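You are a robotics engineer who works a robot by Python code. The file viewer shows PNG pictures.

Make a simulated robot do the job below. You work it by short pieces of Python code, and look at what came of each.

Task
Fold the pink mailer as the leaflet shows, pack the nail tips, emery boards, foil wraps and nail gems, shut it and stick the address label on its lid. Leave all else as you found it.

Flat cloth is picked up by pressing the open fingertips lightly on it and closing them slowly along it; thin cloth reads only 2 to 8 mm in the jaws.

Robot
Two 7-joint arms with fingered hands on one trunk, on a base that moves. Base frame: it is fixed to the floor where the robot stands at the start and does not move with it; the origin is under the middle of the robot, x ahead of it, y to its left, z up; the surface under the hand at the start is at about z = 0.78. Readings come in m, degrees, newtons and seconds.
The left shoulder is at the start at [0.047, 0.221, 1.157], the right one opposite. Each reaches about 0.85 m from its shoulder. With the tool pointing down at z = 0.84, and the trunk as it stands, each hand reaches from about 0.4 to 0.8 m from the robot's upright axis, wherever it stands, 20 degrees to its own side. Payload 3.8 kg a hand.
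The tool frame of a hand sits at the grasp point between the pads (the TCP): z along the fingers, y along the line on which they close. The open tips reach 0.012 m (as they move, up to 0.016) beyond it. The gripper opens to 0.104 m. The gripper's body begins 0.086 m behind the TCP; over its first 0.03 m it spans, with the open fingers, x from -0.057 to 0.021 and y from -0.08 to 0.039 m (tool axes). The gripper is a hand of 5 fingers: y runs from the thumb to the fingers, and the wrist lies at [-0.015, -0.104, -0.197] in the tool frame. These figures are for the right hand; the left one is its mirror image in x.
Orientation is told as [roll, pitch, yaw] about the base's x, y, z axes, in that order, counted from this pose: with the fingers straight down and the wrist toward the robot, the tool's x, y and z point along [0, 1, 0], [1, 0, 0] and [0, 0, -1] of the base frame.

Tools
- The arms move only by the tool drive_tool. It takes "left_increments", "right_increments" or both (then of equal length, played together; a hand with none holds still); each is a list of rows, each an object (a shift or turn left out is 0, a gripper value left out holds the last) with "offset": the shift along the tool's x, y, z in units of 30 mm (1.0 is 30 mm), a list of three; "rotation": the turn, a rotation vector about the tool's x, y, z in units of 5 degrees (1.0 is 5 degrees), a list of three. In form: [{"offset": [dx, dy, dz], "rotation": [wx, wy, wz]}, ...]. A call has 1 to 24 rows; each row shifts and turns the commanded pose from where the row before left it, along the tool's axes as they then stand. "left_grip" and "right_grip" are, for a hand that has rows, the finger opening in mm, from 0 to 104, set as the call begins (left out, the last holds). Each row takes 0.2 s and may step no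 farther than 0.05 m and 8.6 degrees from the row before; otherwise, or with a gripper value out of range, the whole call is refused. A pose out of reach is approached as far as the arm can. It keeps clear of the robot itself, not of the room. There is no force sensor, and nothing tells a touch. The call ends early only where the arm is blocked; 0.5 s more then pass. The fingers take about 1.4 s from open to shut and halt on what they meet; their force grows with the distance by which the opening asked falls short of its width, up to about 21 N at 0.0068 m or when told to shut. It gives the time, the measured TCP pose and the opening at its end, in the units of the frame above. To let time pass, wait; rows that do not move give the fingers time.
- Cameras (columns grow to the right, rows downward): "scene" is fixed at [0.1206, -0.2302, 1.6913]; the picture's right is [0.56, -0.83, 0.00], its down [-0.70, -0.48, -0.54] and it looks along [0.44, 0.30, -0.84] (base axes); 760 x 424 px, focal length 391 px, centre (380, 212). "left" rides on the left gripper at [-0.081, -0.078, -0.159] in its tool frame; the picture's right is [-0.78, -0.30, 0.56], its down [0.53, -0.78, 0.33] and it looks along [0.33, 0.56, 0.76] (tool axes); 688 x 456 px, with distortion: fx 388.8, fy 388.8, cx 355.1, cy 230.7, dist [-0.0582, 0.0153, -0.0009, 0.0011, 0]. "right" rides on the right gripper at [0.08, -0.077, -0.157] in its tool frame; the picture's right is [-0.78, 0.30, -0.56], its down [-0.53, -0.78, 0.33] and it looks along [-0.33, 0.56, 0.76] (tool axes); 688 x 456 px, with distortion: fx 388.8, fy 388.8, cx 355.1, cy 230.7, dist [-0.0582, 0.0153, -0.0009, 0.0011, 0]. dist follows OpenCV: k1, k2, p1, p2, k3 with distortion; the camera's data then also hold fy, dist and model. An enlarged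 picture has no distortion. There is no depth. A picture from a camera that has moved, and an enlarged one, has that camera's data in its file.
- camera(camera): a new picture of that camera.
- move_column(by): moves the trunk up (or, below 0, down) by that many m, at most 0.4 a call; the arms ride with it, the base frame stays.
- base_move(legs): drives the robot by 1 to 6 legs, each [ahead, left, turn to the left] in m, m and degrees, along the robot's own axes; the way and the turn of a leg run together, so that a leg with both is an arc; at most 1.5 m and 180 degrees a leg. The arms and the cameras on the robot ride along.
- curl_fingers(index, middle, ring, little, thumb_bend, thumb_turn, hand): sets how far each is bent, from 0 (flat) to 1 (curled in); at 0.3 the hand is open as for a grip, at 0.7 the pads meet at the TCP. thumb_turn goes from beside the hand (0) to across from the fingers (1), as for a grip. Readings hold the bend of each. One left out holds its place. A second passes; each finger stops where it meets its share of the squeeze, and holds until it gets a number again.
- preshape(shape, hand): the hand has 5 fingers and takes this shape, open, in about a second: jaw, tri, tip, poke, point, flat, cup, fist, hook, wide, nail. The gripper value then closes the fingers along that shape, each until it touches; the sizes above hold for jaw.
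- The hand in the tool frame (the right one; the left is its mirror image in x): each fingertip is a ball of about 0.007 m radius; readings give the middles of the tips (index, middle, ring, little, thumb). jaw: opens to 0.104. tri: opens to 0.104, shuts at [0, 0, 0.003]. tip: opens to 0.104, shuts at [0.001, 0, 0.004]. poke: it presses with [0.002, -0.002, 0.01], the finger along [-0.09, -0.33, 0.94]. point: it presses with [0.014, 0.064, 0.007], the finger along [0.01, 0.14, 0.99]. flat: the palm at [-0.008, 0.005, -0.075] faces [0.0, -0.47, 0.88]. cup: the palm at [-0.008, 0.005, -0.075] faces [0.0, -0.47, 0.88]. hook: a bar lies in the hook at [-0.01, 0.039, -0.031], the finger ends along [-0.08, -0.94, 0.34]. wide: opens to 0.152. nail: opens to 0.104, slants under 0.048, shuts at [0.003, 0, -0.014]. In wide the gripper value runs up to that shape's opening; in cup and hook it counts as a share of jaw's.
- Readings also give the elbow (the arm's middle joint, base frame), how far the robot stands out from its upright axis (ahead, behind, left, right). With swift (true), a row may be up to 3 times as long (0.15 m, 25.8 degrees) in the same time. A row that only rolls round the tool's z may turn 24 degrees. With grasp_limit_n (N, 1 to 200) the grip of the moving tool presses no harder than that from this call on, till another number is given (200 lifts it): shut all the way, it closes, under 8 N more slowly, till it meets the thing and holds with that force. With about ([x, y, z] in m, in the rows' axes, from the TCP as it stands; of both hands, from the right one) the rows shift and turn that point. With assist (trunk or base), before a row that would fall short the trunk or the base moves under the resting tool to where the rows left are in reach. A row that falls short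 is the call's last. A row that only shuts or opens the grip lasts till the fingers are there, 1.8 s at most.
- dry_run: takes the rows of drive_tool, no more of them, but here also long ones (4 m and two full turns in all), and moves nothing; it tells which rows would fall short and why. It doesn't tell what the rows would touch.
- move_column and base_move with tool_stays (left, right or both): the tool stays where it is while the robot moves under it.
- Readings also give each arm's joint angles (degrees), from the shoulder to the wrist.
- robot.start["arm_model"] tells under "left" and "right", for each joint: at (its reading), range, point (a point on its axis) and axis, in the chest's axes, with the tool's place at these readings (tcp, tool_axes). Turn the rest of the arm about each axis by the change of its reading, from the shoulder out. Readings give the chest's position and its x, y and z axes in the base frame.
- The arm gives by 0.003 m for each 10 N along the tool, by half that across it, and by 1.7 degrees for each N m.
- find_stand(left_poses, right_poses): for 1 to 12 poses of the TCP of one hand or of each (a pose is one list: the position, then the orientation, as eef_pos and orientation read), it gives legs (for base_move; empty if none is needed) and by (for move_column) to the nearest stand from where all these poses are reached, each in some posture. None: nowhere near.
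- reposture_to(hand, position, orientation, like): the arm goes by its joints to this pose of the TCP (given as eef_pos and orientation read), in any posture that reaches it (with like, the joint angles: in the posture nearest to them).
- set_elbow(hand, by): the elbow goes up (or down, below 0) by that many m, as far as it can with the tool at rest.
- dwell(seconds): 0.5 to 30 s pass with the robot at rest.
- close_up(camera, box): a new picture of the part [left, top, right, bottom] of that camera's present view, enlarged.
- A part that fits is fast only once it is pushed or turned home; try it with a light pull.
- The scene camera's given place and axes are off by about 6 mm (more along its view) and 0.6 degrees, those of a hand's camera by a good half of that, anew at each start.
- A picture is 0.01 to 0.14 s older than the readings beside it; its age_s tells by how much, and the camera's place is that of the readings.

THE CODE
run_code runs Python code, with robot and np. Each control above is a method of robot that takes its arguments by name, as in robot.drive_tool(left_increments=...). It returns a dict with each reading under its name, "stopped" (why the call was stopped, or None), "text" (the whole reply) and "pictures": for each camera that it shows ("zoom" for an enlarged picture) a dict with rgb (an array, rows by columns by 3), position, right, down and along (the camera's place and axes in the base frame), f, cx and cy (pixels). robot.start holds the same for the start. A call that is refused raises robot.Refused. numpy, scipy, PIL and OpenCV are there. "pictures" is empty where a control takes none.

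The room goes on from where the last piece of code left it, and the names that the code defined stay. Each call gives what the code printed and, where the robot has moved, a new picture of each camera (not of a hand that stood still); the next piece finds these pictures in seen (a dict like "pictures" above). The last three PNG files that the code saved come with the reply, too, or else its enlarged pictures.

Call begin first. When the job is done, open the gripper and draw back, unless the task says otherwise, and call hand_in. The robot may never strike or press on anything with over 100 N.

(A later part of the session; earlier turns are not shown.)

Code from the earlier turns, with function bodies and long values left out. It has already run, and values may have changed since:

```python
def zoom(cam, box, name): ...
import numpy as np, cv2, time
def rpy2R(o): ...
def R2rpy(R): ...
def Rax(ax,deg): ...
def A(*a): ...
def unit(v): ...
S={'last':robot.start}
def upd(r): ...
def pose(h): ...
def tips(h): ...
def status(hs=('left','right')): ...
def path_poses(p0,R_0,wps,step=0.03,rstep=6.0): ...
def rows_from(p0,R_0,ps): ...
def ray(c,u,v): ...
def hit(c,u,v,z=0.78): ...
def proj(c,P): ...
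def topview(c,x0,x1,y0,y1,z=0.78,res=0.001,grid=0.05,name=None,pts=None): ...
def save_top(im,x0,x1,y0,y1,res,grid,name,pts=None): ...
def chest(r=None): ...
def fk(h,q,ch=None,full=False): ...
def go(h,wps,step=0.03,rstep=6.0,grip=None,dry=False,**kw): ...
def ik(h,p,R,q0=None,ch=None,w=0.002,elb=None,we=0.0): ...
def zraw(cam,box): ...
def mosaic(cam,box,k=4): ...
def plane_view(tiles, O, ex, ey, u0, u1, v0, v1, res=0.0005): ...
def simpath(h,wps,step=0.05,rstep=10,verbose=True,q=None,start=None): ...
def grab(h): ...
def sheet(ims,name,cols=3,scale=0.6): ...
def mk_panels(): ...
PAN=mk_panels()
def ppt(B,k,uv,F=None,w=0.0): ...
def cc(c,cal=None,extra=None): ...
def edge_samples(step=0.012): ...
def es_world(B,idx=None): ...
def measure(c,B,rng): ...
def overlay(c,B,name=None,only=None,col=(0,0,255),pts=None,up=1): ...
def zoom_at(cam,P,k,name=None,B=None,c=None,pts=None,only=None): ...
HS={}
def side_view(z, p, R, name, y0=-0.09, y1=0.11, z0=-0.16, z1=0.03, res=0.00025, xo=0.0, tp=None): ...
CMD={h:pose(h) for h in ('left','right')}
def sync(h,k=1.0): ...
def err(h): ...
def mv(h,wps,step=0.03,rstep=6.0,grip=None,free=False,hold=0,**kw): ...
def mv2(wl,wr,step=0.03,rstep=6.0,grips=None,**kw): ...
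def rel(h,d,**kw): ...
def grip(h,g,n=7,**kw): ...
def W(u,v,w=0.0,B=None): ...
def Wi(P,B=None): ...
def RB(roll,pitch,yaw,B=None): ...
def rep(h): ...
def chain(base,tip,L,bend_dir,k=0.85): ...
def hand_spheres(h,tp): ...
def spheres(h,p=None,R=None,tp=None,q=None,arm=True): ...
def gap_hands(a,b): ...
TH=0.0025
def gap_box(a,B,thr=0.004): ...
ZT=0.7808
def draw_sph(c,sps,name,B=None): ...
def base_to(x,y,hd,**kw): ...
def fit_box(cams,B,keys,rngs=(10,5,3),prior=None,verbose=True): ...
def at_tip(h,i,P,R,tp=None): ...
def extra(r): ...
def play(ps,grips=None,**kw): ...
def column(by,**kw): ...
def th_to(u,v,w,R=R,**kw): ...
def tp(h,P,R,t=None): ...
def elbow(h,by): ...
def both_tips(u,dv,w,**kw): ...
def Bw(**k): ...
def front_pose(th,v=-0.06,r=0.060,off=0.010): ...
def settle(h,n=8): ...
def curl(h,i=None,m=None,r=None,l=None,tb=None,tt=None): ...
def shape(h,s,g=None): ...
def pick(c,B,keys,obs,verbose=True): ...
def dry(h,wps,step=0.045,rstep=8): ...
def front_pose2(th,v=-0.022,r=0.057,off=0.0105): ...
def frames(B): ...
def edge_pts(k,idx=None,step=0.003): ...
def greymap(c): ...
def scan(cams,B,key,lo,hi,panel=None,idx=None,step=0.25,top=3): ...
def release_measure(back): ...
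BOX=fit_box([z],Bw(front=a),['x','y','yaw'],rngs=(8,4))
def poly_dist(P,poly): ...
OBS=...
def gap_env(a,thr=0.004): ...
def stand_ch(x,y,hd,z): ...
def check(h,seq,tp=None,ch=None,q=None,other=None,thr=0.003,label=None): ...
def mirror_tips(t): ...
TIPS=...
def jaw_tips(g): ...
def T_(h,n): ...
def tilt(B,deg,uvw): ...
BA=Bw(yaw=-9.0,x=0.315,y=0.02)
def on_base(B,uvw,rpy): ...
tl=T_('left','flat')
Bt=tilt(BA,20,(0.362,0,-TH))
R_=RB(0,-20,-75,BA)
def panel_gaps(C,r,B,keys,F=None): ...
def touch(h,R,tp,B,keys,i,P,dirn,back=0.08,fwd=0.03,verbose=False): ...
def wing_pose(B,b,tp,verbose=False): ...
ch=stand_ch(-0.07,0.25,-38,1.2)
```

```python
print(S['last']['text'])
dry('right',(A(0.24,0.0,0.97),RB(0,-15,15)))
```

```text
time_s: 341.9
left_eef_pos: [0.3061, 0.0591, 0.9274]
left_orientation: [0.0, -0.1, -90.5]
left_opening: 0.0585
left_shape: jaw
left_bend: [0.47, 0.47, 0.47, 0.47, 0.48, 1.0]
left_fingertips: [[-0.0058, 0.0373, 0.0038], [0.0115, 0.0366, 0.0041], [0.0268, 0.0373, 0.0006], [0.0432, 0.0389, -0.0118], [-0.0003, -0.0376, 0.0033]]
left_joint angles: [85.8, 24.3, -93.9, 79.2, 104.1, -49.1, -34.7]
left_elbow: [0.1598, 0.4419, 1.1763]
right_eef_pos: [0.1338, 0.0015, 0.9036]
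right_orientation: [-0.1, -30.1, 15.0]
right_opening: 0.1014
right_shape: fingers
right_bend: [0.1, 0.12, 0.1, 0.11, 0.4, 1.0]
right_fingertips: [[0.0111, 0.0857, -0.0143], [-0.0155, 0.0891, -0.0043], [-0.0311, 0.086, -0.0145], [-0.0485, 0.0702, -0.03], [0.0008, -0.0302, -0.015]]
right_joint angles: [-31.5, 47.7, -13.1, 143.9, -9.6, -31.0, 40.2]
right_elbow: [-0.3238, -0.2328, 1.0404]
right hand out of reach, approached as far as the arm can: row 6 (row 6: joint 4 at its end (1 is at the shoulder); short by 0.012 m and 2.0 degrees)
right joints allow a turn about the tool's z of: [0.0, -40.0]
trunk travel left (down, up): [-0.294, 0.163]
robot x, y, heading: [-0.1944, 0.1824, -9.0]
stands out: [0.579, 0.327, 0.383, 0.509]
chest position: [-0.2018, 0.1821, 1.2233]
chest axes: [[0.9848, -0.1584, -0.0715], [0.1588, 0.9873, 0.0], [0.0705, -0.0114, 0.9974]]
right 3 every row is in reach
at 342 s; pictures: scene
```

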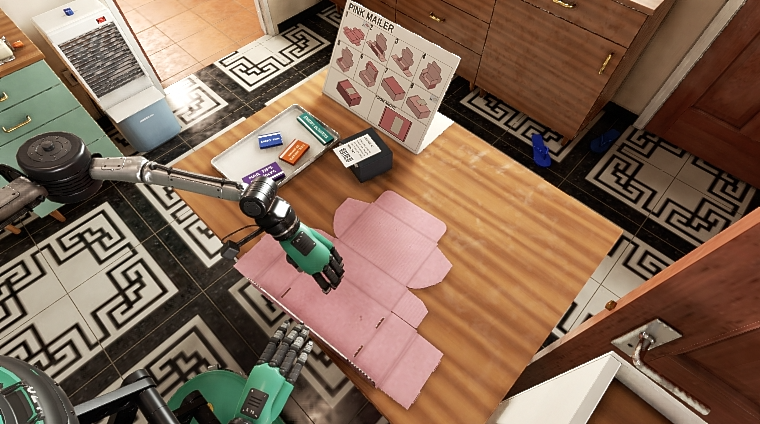

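```python
def extra(r):
    return [l for l in r['text'].split('\n') if any(k in l for k in ('out of reach','short','blocked','stopped','bump'))]
mv('left',(A(0.32,0.30,1.0),RB(0,-15,-45)),free=True)
mv('right',[(A(0.20,0.0,0.93),RB(0,-18,15)),(A(0.27,0.02,0.96),RB(0,-10,10))],free=True)
shape('right','jaw',45); shape('left','flat')
print(S['last']['left_fingertips'])
base_to(-0.085,0.235,-37)
column(-0.02); status()
```

```text
[[-0.0122, 0.0967, -0.024], [0.0114, 0.1061, -0.0188], [0.0332, 0.0981, -0.0242], [0.0546, 0.0764, -0.0369], [-0.0397, 0.056, -0.0472]]
[-0.0858, 0.2313, -37.0] None
[-0.0876, 0.237, 1.2023] None []
left [0.4255, 0.1004, 0.9794] [0.1, -14.6, -75.5] open 0.0963 flat J [55.2, 77.3, -57.1, 121.1, 76.0, -37.3, 4.8] elb [0.3065, 0.5665, 1.1553]
right [0.251, -0.1244, 0.9384] [0.2, -10.0, -20.3] open 0.0452 jaw J [24.1, 26.1, -29.3, 124.7, 16.8, -81.3, 25.3] elb [-0.1678, -0.125, 0.9527]
t 355.5 stopped None base [-0.0857, 0.2312, -37.0] chest [-0.0876, 0.237, 1.2023]
at 356 s; pictures: scene, right, left
```

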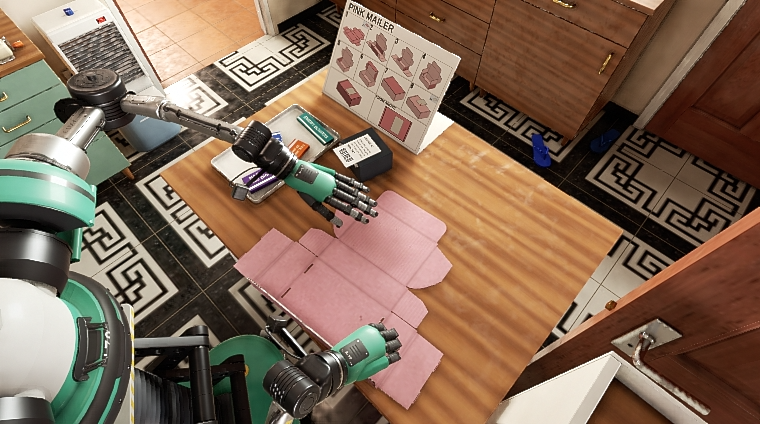

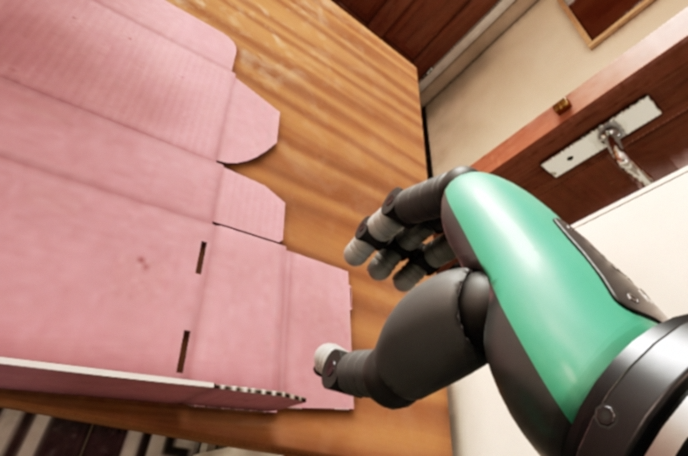

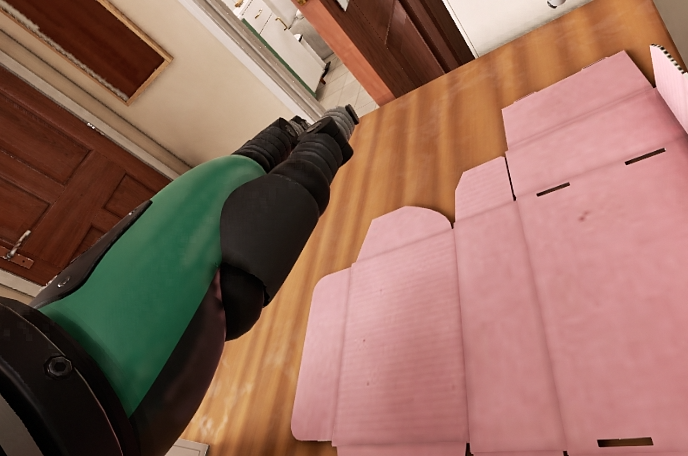

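```python
tl=A(S['last']['left_fingertips']); TIPS['flat']=mirror_tips(tl)
z=zoom_at('scene',W(0.07,0),1.8); BOX=fit_box([z],BOX,['x','y','yaw'],rngs=(6,3))
BA=Bw(yaw=-9.0,x=0.322,y=0.0)
RW=RB(0,-15,-65,BA)
ready=at_tip('left',1,W(0.20,0.215,0.02,BA),RW,tl[1])
Bt=tilt(BA,20,(0.362,0,-TH))
ins=at_tip('left',1,W(0.228,0.145,0.007,BA),RW,tl[1])
check('left',[('ready',ready,BOX),('ready',ready,Bt),('in',ins,Bt)],tl,thr=0.015)
mv('left',[(ready[0]+A(0,0,0.10),RW)],free=True); mv('left',(ready[0]+A(0,0,0.02),RW),free=True)
PU=(-0.0775,-0.03,0.046)
pin=on_base(BOX,PU,(0,-5,0))
mv('right',(pin[0]+A(0,0,0.07),pin[1]),free=True); mv('right',pin,step=0.015,free=True)
grip('right',0,9,grasp_limit_n=12); r=settle('right'); print(r['right_opening'],r['right_fingertips']); rep('right')
```

```text
{'x': 0.3107, 'y': 0.0281, 'yaw': -2.764} n 94 med 0.24
ready [ -1.  65. -17.  85. 121. -32. -74.]  elb [0.24 0.59 1.07]  [] ['dustL:middle3(in) 13']
ready [ -1.  65. -17.  85. 121. -32. -74.]  elb [0.24 0.59 1.07]  [] []
in [ 16.  55. -29.  78. 106. -33. -63.]  elb [0.26 0.54 1.03]  ['table:middle3 3'] ['dustL:middle1(out) 9', 'innerL:cam(out) 13']
0.0 [[0.0054, 0.0036, 0.0039], [-0.0107, 0.0048, 0.0021], [-0.027, 0.0042, 0.0005], [-0.0432, 0.0026, -0.0121], [-0.0001, -0.0087, 0.0029]]
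right err mm [-0.9 -0.1  1.4] deg [-0.2  0.   0.4] bend [0.7, 0.71, 0.71, 0.71, 0.7, 1.0] J [15.2, 25.4, -44.8, 122.5, 12.5, -70.0, 19.9] elb [-0.1978, -0.091, 0.9334]
at 367 s; pictures: scene, right, left, 361_zoom.png
```

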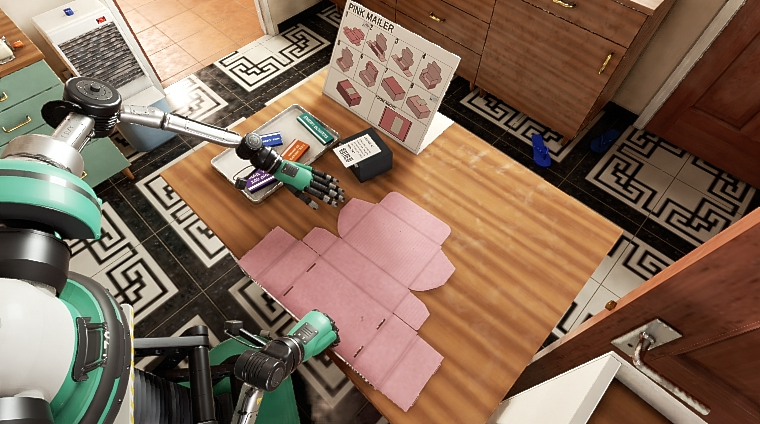

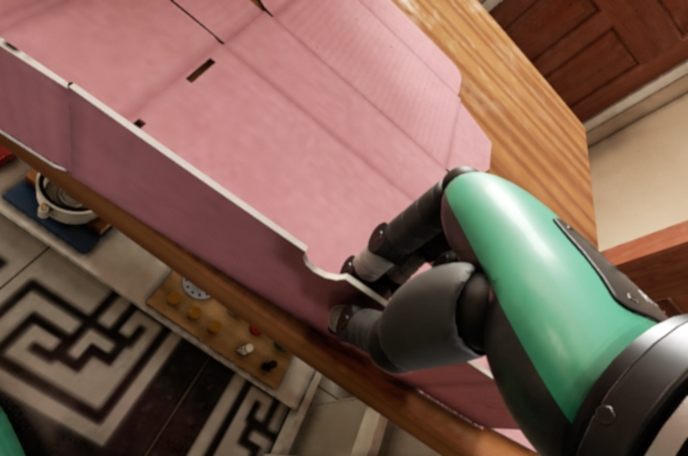

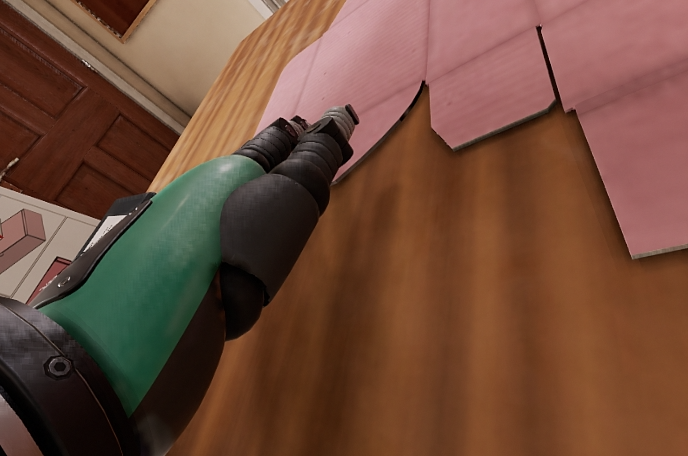

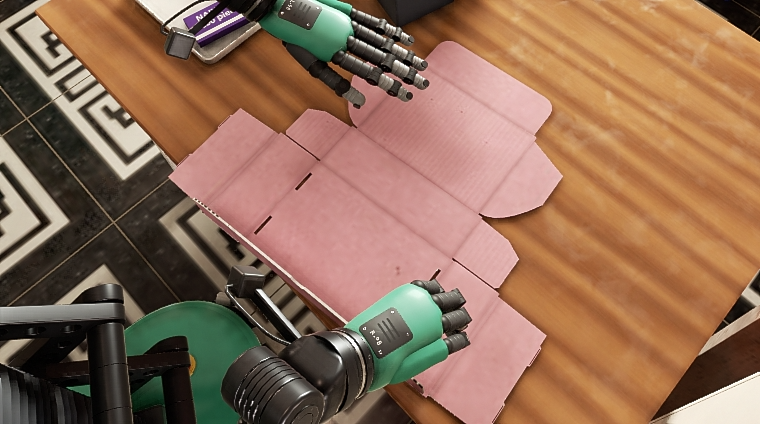

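```python
z=zoom_at('scene',W(0.07,0),1.8); BOX=fit_box([z],BOX,['x','y','yaw'],rngs=(14,8,4))
def carry(h,B0,B1,pose0=None,dp=0.0):
    p,R=pose0 or CMD[h]; R_0,t0=frames(B0)['base']; R1,t1=frames(B1)['base']
    return (t1+R1@R_0.T@(p-t0), Rax(R1[:,1],dp)@R1@R_0.T@R)
P0=CMD['right']; B0=dict(BOX)
w0=carry('right',B0,tilt(BA,1.0,(0.362,0,-TH)),P0)
mv('right',w0,step=0.008,rstep=2)
wps=[carry('right',B0,tilt(BA,d,(0.362,0,-TH)),P0,-d*0.5) for d in (5,10,15,19)]
dry('right',wps); mv('right',wps,step=0.012); rep('right')
z=zoom_at('scene',W(0.1,0,0.05),1.8); Bt=fit_box([z],tilt(BA,19,(0.362,0,-TH)),['x','y','z','yaw','pitch','roll','back','lid'],rngs=(14,8,4)); overlay(z,Bt,'a.png')
print(ppt(Bt,'dustL',[(0.2135,0.172),(0.267,0.172)]), ppt(Bt,'tuck',[(0.362,0.08),(0.362,-0.08)]))
```

```text
{'x': 0.3131, 'y': 0.0255, 'yaw': -4.5802} n 90 med 0.15
right 4 every row is in reach
right err mm [-1.  -0.9  1.1] deg [ 0.2  0.2 -0. ] bend [0.7, 0.71, 0.71, 0.72, 0.7, 1.0] J [41.8, 12.3, -40.0, 115.1, 27.1, -101.2, 23.1] elb [-0.0647, -0.1154, 0.9801]
Traceback (most recent call last):
  File "code59", line 11, in <module>
    z=zoom_at('scene',W(0.1,0,0.05),1.8); Bt=fit_box([z],tilt(BA,19,(0.362,0,-TH)),['x','y','z','yaw','pitch','roll','back','lid'],rngs=(14,8,4)); overlay(z,Bt,'a.png')
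                                             ~~~~~~~^^^^^^^^^^^^^^^^^^^^^^^^^^^^^^^^^^^^^^^^^^^^^^^^^^^^^^^^^^^^^^^^^^^^^^^^^^^^^^^^^^^^^^^^^^^^^
  File "code29", line 20, in fit_box
    x0=A([B[k] for k in keys])
          ~^^^
KeyError: 'roll'
at 371 s; pictures: scene, right, 370_zoom.png, 375_zoom.png
```

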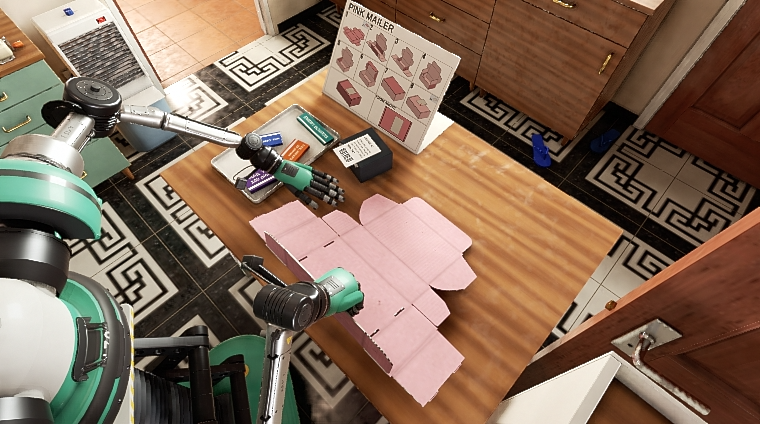

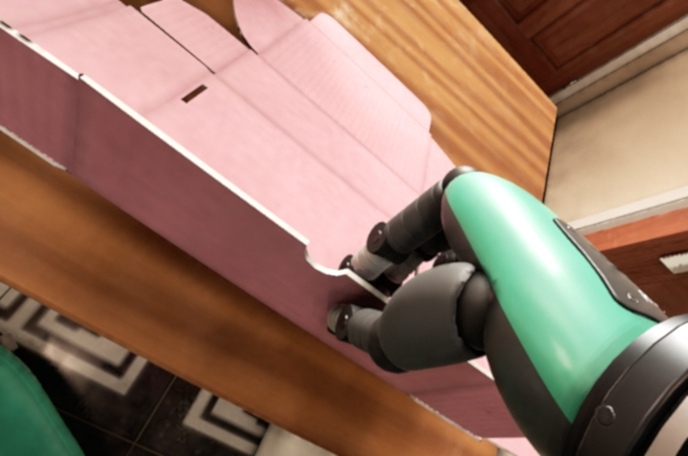

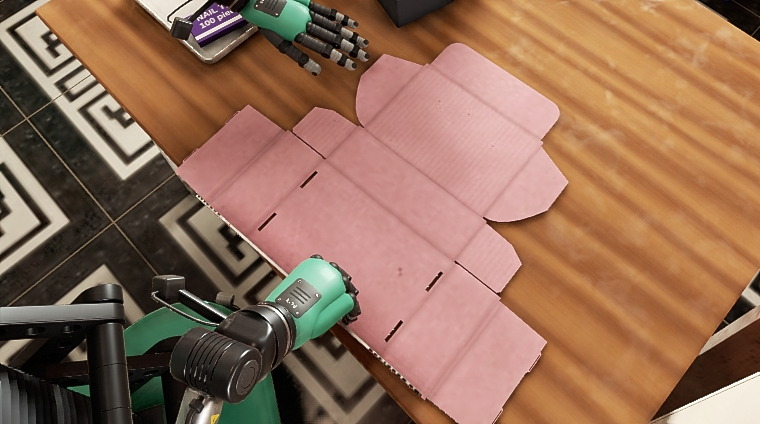

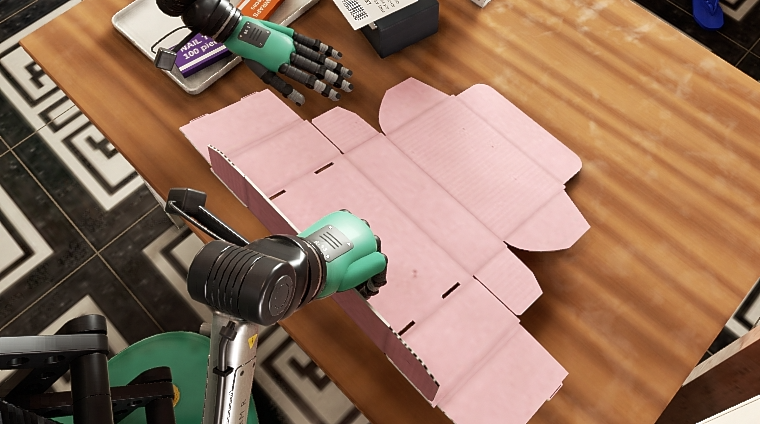

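```python
for b in (BOX,BA): b.setdefault('roll',0.0); b.setdefault('pitch',0.0)
cl=grab('left'); cr=grab('right')
Bt=fit_box([z,cl,cr],tilt(BA,19,(0.362,0,-TH)),['x','y','z','yaw','pitch','roll','back','lid','tuck'],rngs=(16,10,5,3)); overlay(z,Bt,'a.png'); overlay(cl,Bt,'b.png')
print(ppt(Bt,'dustL',[(0.2135,0.172),(0.267,0.172)]), ppt(Bt,'tuck',[(0.362,0.08),(0.362,-0.08)]))
check('left',[('in',ins,Bt)],tl,thr=0.015)
```

```text
{'x': 0.3461, 'y': -0.0058, 'z': 0.8932, 'yaw': -10.6879, 'pitch': 14.6799, 'roll': 0.4403, 'back': -7.9786, 'lid': 5.7578, 'tuck': -1.6929} n 159 med 0.26
[[0.5781 0.126  0.8282]
 [0.6285 0.1165 0.8127]] [[ 0.7002  0.0092  0.7824]
 [ 0.6701 -0.1484  0.7812]]
in [ 45.  67. -74.  78. 146. -20. -84.]  elb [0.31 0.54 1.09]  ['table:middle3 3'] ['dustL:middle2(out) 12', 'innerL:cam(out) 15']
at 371 s; pictures: a.png, b.png
```

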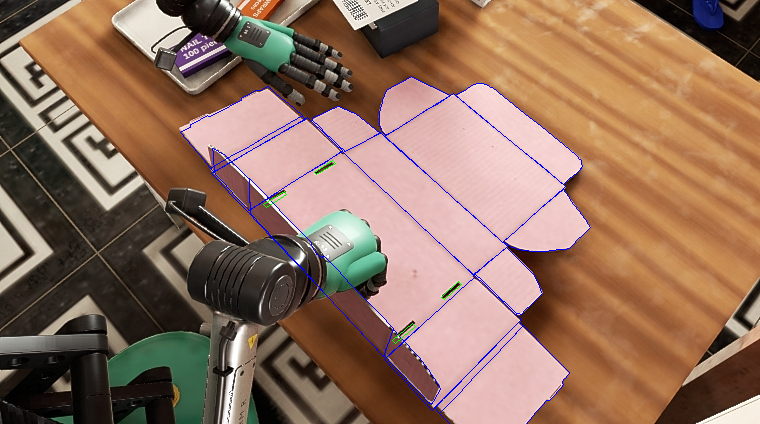

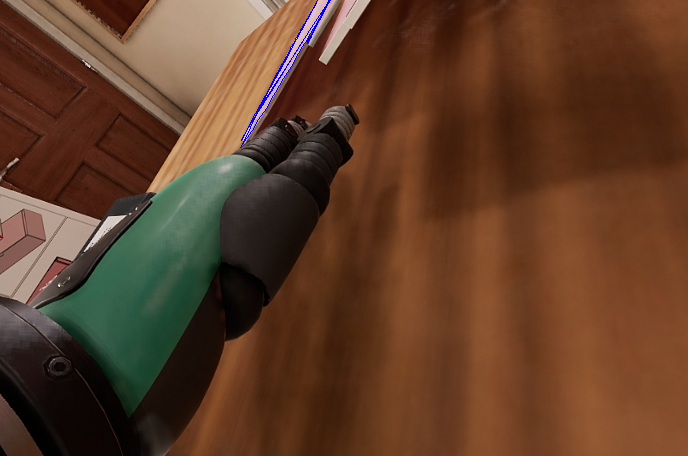

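```python
P=ppt(Bt,'lid',[(0.222,0.135)])[0]; P[2]=ZT+0.0115
RW=RB(0,-15,-68,BA)
ins=at_tip('left',1,P,RW,tl[1]); out_=(ins[0]+Rax('z',-10)@A(-0.02,0.06,0.0),RW)
check('left',[('out',out_,Bt),('in',ins,Bt)],tl,thr=0.015)
mv('left',[(out_[0]+A(0,0,0.01),RW),out_],step=0.015,free=True); mv('left',ins,step=0.012); rep('left')
overlay(grab('left'),Bt,'b.png'); zoom_at('scene',P,3,'a.png');
```

```text
out [ 38.  70. -67.  76. 151. -28. -93.]  elb [0.3  0.55 1.1 ]  [] []
in [ 48.  62. -74.  72. 143. -25. -83.]  elb [0.32 0.52 1.09]  [] ['dustL:middle1(out) -2', 'innerL:cam(in) 5']
left err mm [ 0.3 -1.1  0.8] deg [-0.2  0.1  0.2] bend [0.0, 0.0, 0.0, 0.0, 0.7, 0.0] J [39.5, 60.7, -61.2, 72.0, 132.6, -27.6, -77.6] elb [0.3085, 0.5179, 1.071]
at 374 s; pictures: scene, left, b.png, a.png
```

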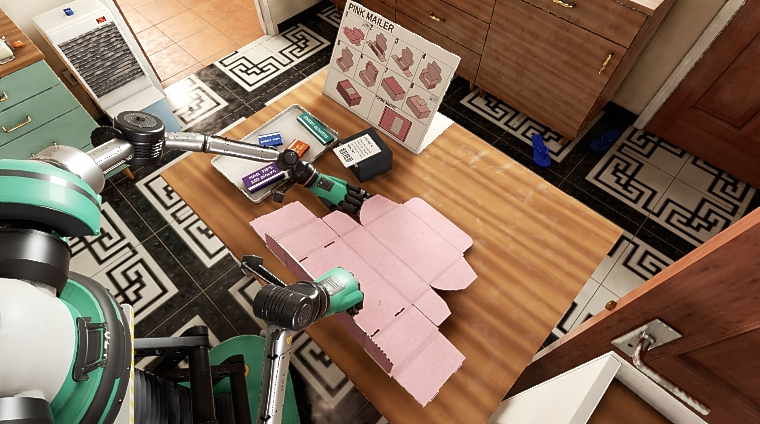

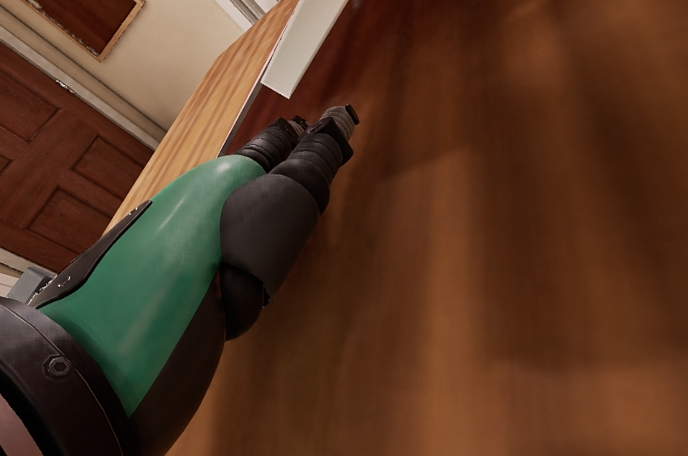

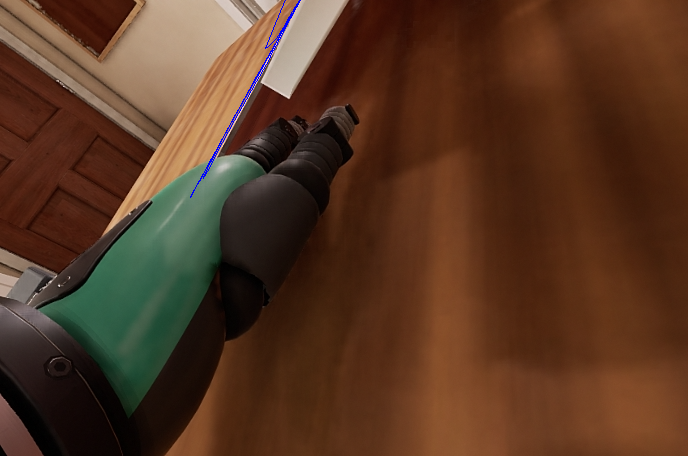

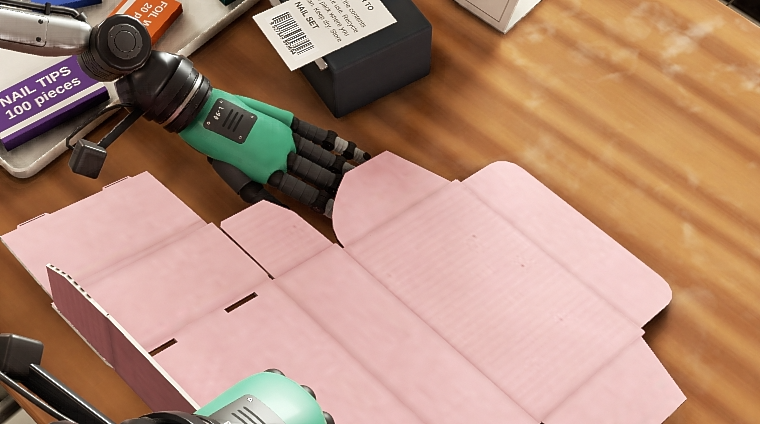

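```python
mv('left',(CMD['left'][0]+Rax('z',-10)@A(0.0,-0.010,0.002),None),step=0.005)
wps=[carry('right',B0,tilt(BA,d,(0.362,0,-TH)),P0,-d*0.5) for d in (15,10,5)]
mv('right',wps,step=0.012); rep('right')
wps=[carry('right',B0,tilt(BA,d,(0.362,0,-TH)),P0,-3) for d in (2,0.2)]
mv('right',wps,step=0.006); rep('right'); rep('left')
z=zoom_at('scene',W(0.1,0,0.03),1.8); cl=grab('left')
Bt=fit_box([z,cl],dict(BA,back=8),['x','y','z','yaw','pitch','roll','back','lid','dustL'],rngs=(16,10,5,3)); overlay(z,Bt,'a.png'); overlay(cl,Bt,'b.png');
```

```text
right err mm [-1.2 -1.6  1.9] deg [-0.1  0.   0. ] bend [0.69, 0.71, 0.71, 0.72, 0.7, 1.0] J [23.0, 24.0, -43.9, 122.6, 16.2, -79.5, 24.3] elb [-0.1618, -0.1057, 0.9418]
right err mm [-0.7 -0.4  0.4] deg [ 0.2  0.3 -0.2] bend [0.69, 0.71, 0.71, 0.72, 0.7, 1.0] J [16.0, 27.5, -45.0, 122.0, 9.7, -67.1, 25.9] elb [-0.2015, -0.1021, 0.941]
left err mm [-2.  -0.1 -0.2] deg [-0.1 -0.  -0.2] bend [0.0, 0.0, 0.0, 0.0, 0.7, 0.0] J [40.7, 59.8, -62.1, 72.2, 131.0, -27.3, -75.9] elb [0.3093, 0.5113, 1.0696]
{'x': 0.3281, 'y': -0.0066, 'z': 0.7865, 'yaw': -12.5562, 'pitch': -11.6827, 'roll': 0.4456, 'back': -5.54, 'lid': 2.3551, 'dustL': 4.2262} n 134 med 0.35
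at 380 s; pictures: scene, right, left, a.png, b.png
```

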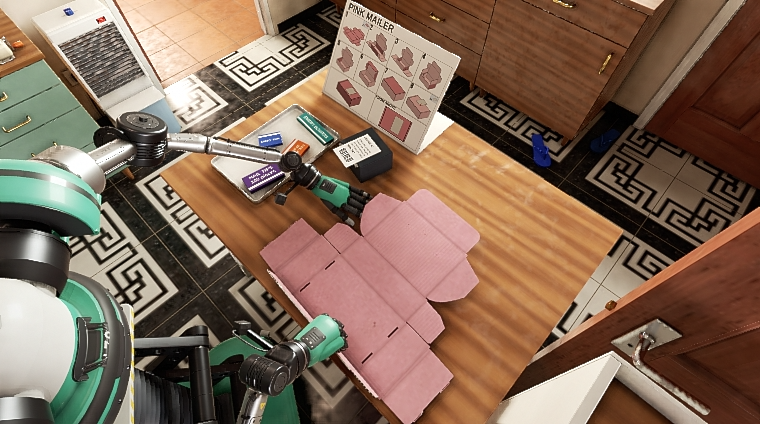

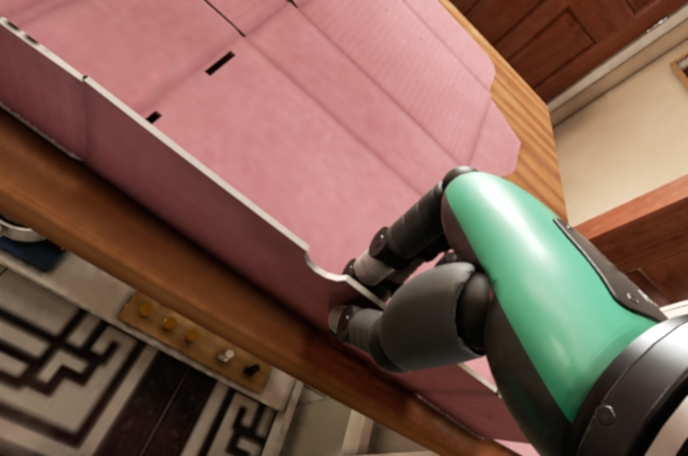

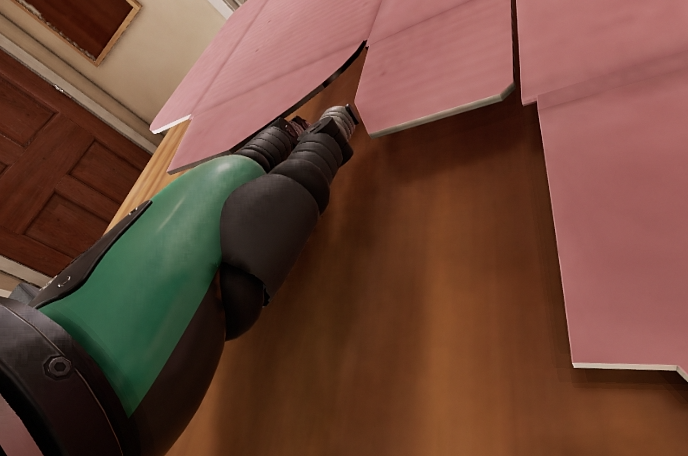

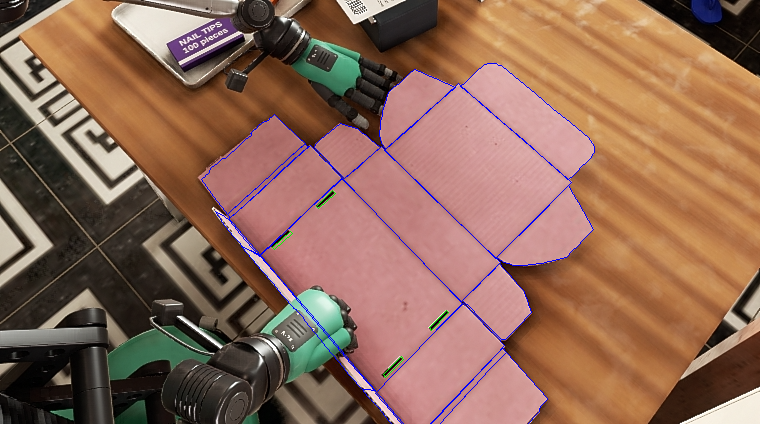

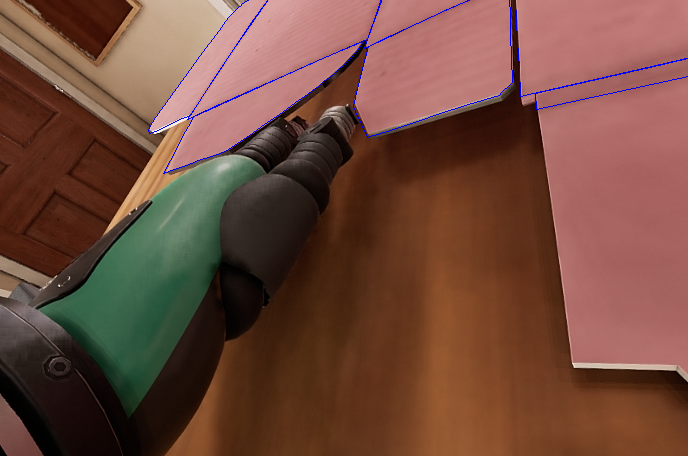

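```python
grip('right',40,6,grasp_limit_n=200)
rel('right',(0,0,0.07),step=0.02)
BOX=Bw(x=0.327,y=-0.007,yaw=-12.5)
RH=(W(0.02,0.04,0.008),RB(0,-2,70))
dry('right',[(RH[0]+A(0,0,0.11),RH[1]),RH])
print(gap_hands(spheres('right',*RH),spheres('left')))
mv('right',(RH[0]+A(0,0,0.11),RH[1]),grip=70,free=True)
z=zoom_at('scene',W(0.1,0,0.03),1.8); cl=grab('left')
Bt=fit_box([z,cl],dict(Bt,pitch=-8,back=0,lid=0),['x','y','z','yaw','pitch','roll','back','lid','dustL'],rngs=(16,10,5,3)); overlay(z,Bt,'a.png'); overlay(cl,Bt,'b.png');
```

```text
right 12 every row is in reach
(0.113, 'ring1', 'thumb2')
{'x': 0.3307, 'y': -0.0136, 'z': 0.7928, 'yaw': -14.6553, 'pitch': -5.9825, 'roll': 4.1336, 'back': -6.7564, 'lid': 4.2743, 'dustL': 4.6033} n 136 med 0.26
at 387 s; pictures: scene, right, left, a.png, b.png
```

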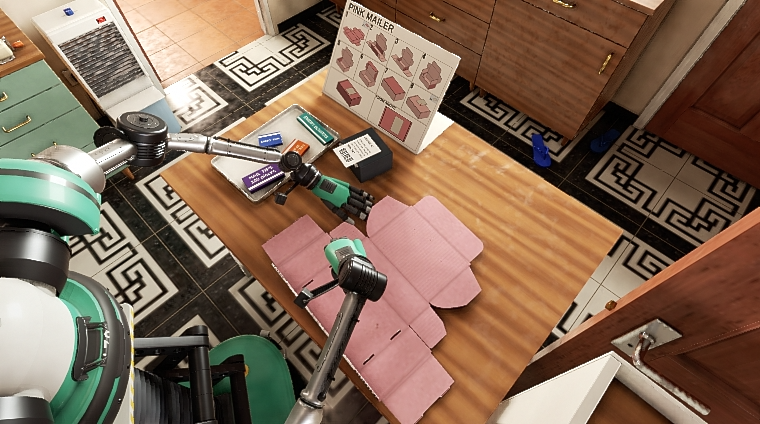

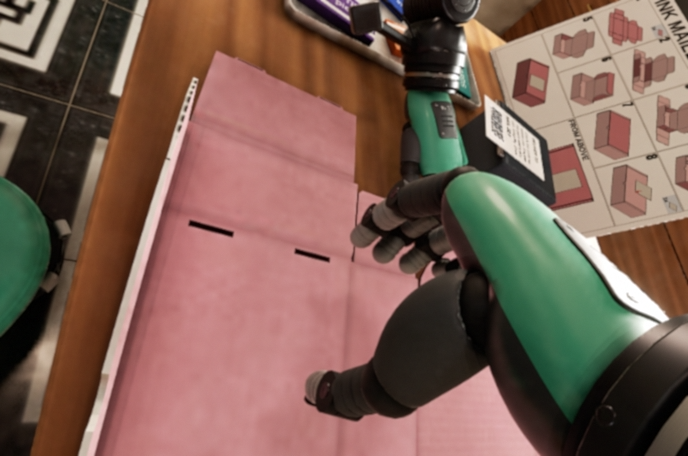

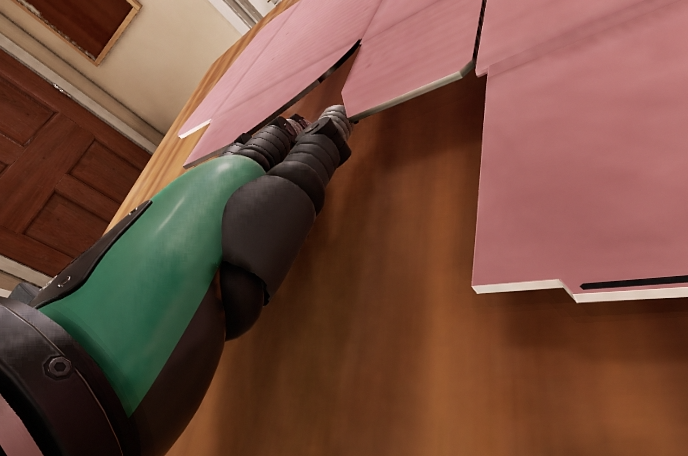

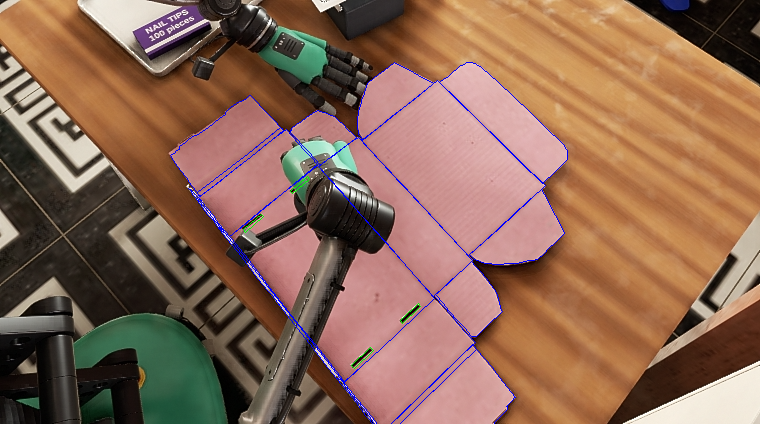

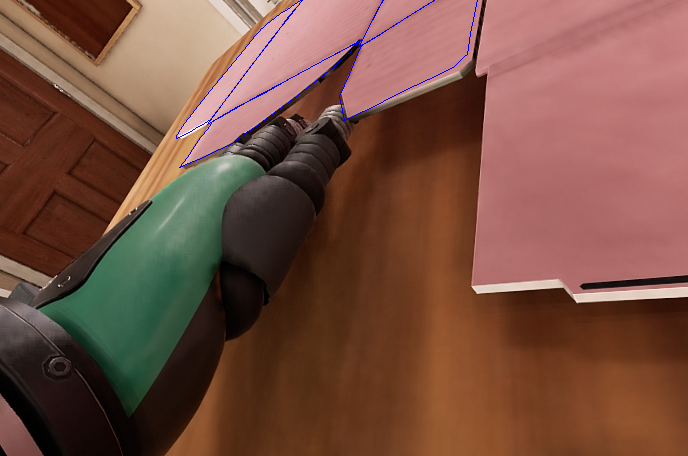

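```python
BOX=Bw(x=0.331,y=-0.014,yaw=-14.6)
RH=(W(0.015,0.045,0.007),RB(0,-2,75))
mv('right',(RH[0]+A(0,0,0.035),RH[1]),free=True); mv('right',RH,step=0.006); rep('right')
z=zoom_at('scene',W(0.1,0,0.03),1.8); cl=grab('left')
Bt=fit_box([z,cl],Bw(back=8,lid=3,dustL=8),['x','y','yaw','back','lid','dustL'],rngs=(16,10,5,3)); overlay(z,Bt,'a.png'); overlay(cl,Bt,'b.png');
print(Wi(tips('left'),Bt), gap_box(spheres('left'),Bt,0.01))
```

```text
right err mm [-0.3 -0.1  5.5] deg [-0.3  0.1 -0. ] bend [0.43, 0.43, 0.43, 0.44, 0.41, 0.99] J [49.1, 3.9, -52.0, 63.8, 68.2, -70.4, -60.2] elb [-0.0147, -0.0911, 1.0035]
{'x': 0.3295, 'y': -0.0156, 'yaw': -14.8079, 'back': 5.7228, 'lid': 2.7777, 'dustL': 12.6191} n 121 med 0.25
[[0.1891 0.1548 0.0117]
 [0.2142 0.1558 0.0073]
 [0.2301 0.173  0.013 ]
 [0.2379 0.2044 0.0195]
 [0.1436 0.18   0.0239]] ['dustL:index3(out) -6']
at 390 s; pictures: scene, right, left, a.png, b.png
```

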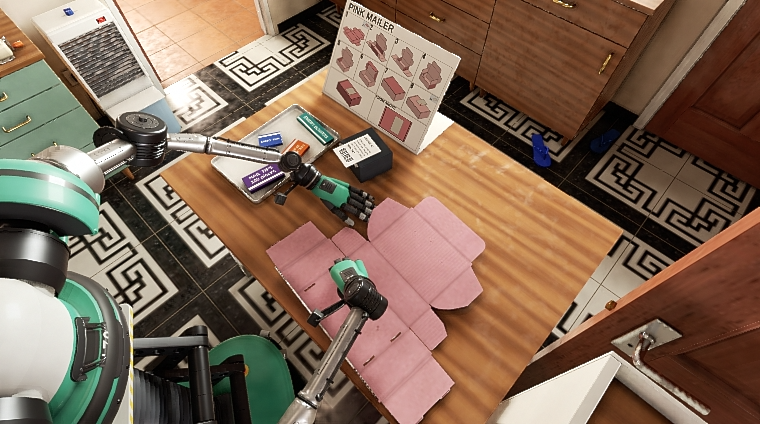

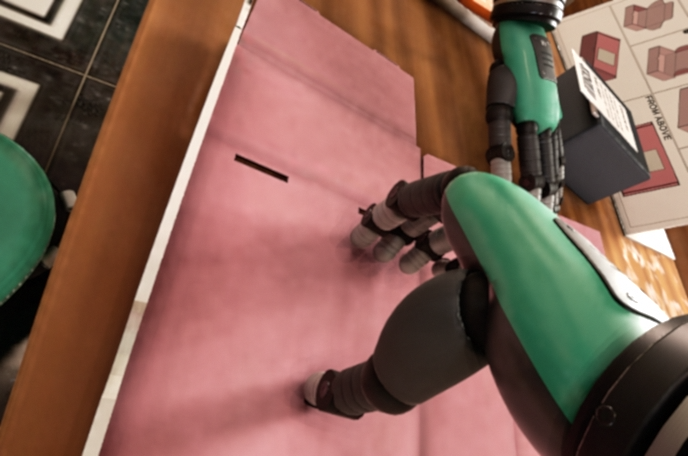

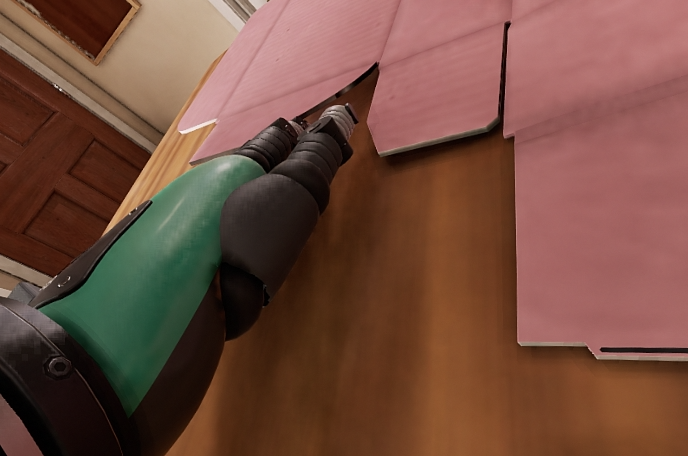

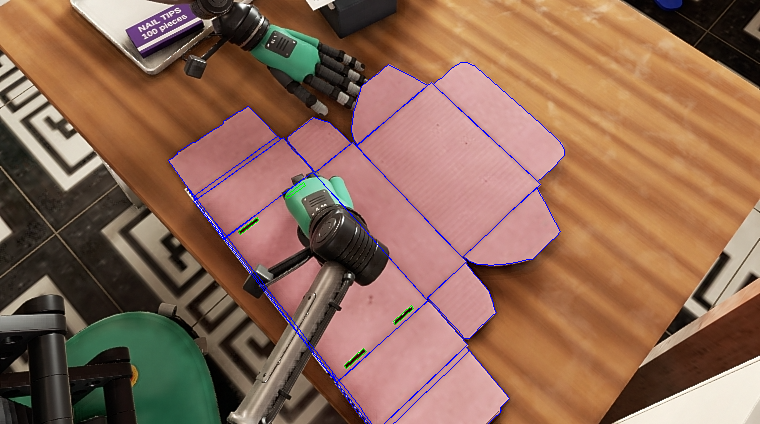

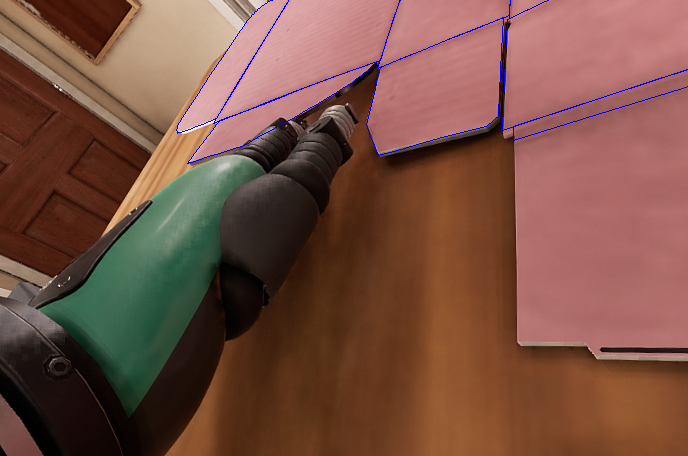

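```python
BOX=dict(Bt,lid=0,dustL=0,back=0)
def lid_pose(b,verbose=False):
    B2=Bw(back=b,lid=np.interp(b,[0,30],[2,10])); F=frames(B2)
    roll=np.interp(b,[10,25,45,90],[0,15,45,90])
    R=Rax(F['base'][0][:,1],-roll)@RB(0,np.interp(b,[8,18,35,50],[-15,-20,-32,-40]),np.interp(b,[8,40],[-63,-80]))
    v=np.interp(b,[8,14,25,40],[0.135,0.105,0.085,0.075])
    return touch('left',R,tl,B2,['lid'],1,ppt(B2,'lid',[(0.218,min(v,0.105))],F)[0]+F['lid'][0][:,1]*(v-min(v,0.105)),F['lid'][0][:,2],verbose=verbose,fwd=-0.010),B2
SR=spheres('right')
seq=[]
for b in (10,14,18,25,35,45,60,75,90):
    tg,B2=lid_pose(b); seq.append((b,tg,B2)); print(b,Wi(tg[0]+tg[1]@tl[1]),gap_box(SR,B2,0.005))
check('left',seq,tl,other=SR,thr=0.006); dry('left',[s[1] for s in seq])
```

```text
10 [0.2159 0.1252 0.0262] ['base:thumb3(in) 0']
14 [0.2234 0.1052 0.0088] ['base:thumb3(in) 0']
18 [0.2239 0.098  0.0172] ['base:thumb3(in) 0']
25 [0.2224 0.0852 0.0345] ['base:thumb3(in) 0']
35 [0.2093 0.0785 0.0654] ['base:thumb3(in) 0']
45 [0.1909 0.0752 0.0908] ['base:thumb3(in) 0']
60 [0.1613 0.0752 0.1181] ['base:thumb3(in) 0']
75 [0.1275 0.0752 0.136 ] ['base:thumb3(in) 0']
90 [0.0902 0.0752 0.1446] ['base:thumb3(in) 0', 'back:little3(in) 1', 'lid:little1(in) 2']
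10 [ 44.  58. -64.  72. 128. -28. -73.]  elb [0.31 0.5  1.07] (0.09, 'thumb2', 'ring2') [] ['dustL:middle3(in) -7']
14 [ 41.  49. -58.  63. 132. -29. -87.]  elb [0.31 0.47 1.04] (0.085, 'thumb2', 'little3') [] ['lid:index2(out) 0', 'bearL:thumb2(in) -9', 'dustL:middle1(out) -9']
18 [ 38.  47. -52.  60. 134. -31. -97.]  elb [0.3  0.47 1.03] (0.084, 'thumb2', 'little3') [] ['lid:index2(out) 0', 'bearL:thumb2(in) -10', 'dustL:middle1(out) -9']
25 [  37.   41.  -44.   53.  138.  -38. -115.]  elb [0.29 0.45 1.01] (0.082, 'thumb2', 'little3') [] ['lid:index2(out) 0', 'bearL:thumb1(out) -6', 'dustL:index1(out) -7']
35 [  38.   34.  -35.   42.  143.  -51. -140.]  elb [0.29 0.42 1.  ] (0.085, 'thumb2', 'little3') ['table:cam -4'] ['lid:index2(out) 0', 'dustL:index1(out) -5', 'innerL:cam(in) 4']
45 [  40.   30.  -31.   36.  144.  -61. -159.]  elb [0.29 0.4  1.  ] (0.085, 'thumb3', 'little3') ['table:cam -23'] ['lid:index2(out) 0', 'dustL:index1(out) -4']
60 [  34.   32.  -24.   47.  144.  -61. -171.]  elb [0.28 0.42 0.99] (0.072, 'index2', 'little1') ['table:cam -24'] ['lid:index2(out) 0', 'dustL:index1(out) -3']
75 [  25.   12.   18.   60.  102.  -75. -171.]  elb [0.22 0.37 0.94] (0.052, 'index2', 'little1') ['table:cam -19'] ['lid:index2(out) 0', 'dustL:index1(out) -3']
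90 [  21.    2.   29.   78.   90.  -82. -171.] UNREACH 0.010 6.1 elb [0.17 0.35 0.93] (0.032, 'index3', 'little1') ['table:cam -13'] ['lid:index2(out) 0', 'dustL:index1(out) -3']
left 17 left hand would fall short: row 16, 17 (row 16: joint 7 at its end (1 is at the shoulder); short by 0.013 m and 5.0 degrees; another posture of the arm reaches the last pose; with assist the robot looks for a place from which the rows are in reach)
at 390 s; pictures: scene
```

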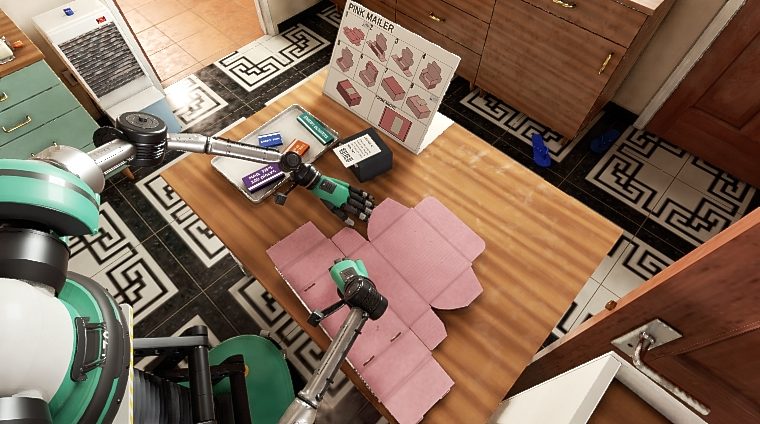

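```python
def LT(u,v,w,pitch,yaw,roll=0): return at_tip('left',1,W(u,v,w),RB(roll,pitch,yaw),tl[1])
print(R2rpy(Rax('z',-BOX['yaw'])@CMD['left'][1]))
wps=[LT(0.226,0.138,0.012,-15,-64),LT(0.232,0.125,0.035,-18,-70)]
check('left',[(i,w,Bw(back=b,lid=b/2,dustL=15)) for i,(w,b) in enumerate(zip(wps,(9,17)))],tl,thr=0.006)
mv('left',wps,step=0.006); rep('left')
r=curl('left',tb=0.9,tt=0.6); print(r['left_fingertips'],r['left_bend'])
z=zoom_at('scene',W(0.1,0,0.03),1.8); cl=grab('left')
Bt=fit_box([z,cl],Bw(back=17,lid=6,dustL=18),['x','y','yaw','back','lid','dustL'],rngs=(16,10,5,3)); overlay(z,Bt,'a.png'); overlay(cl,Bt,'b.png');
```

```text
[  0.     -15.     -62.1921]
0 [ 44.  55. -63.  66. 129. -31. -76.]  elb [0.31 0.49 1.06]  [] ['dustL:index2(out) -8']
1 [ 47.  51. -60.  58. 132. -41. -85.]  elb [0.32 0.47 1.06]  [] ['dustL:index2(in) -8']
left err mm [-0.5  0.4 -0.6] deg [ 0.1 -0.3  0. ] bend [0.02, 0.0, 0.0, 0.0, 0.7, 0.0] J [45.9, 51.2, -58.4, 58.8, 131.2, -40.6, -84.3] elb [0.3179, 0.4718, 1.0567]
[[-0.012, 0.0974, -0.0289], [0.0098, 0.1036, -0.0155], [0.0332, 0.0981, -0.0242], [0.0546, 0.0764, -0.0369], [-0.0438, 0.029, -0.0337]] [0.0, 0.0, 0.0, 0.0, 0.94, 0.32]
{'x': 0.3307, 'y': -0.0188, 'yaw': -19.4148, 'back': 10.3394, 'lid': 3.3962, 'dustL': 29.3767} n 109 med 0.41
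at 395 s; pictures: scene, right, left, a.png, b.png
```

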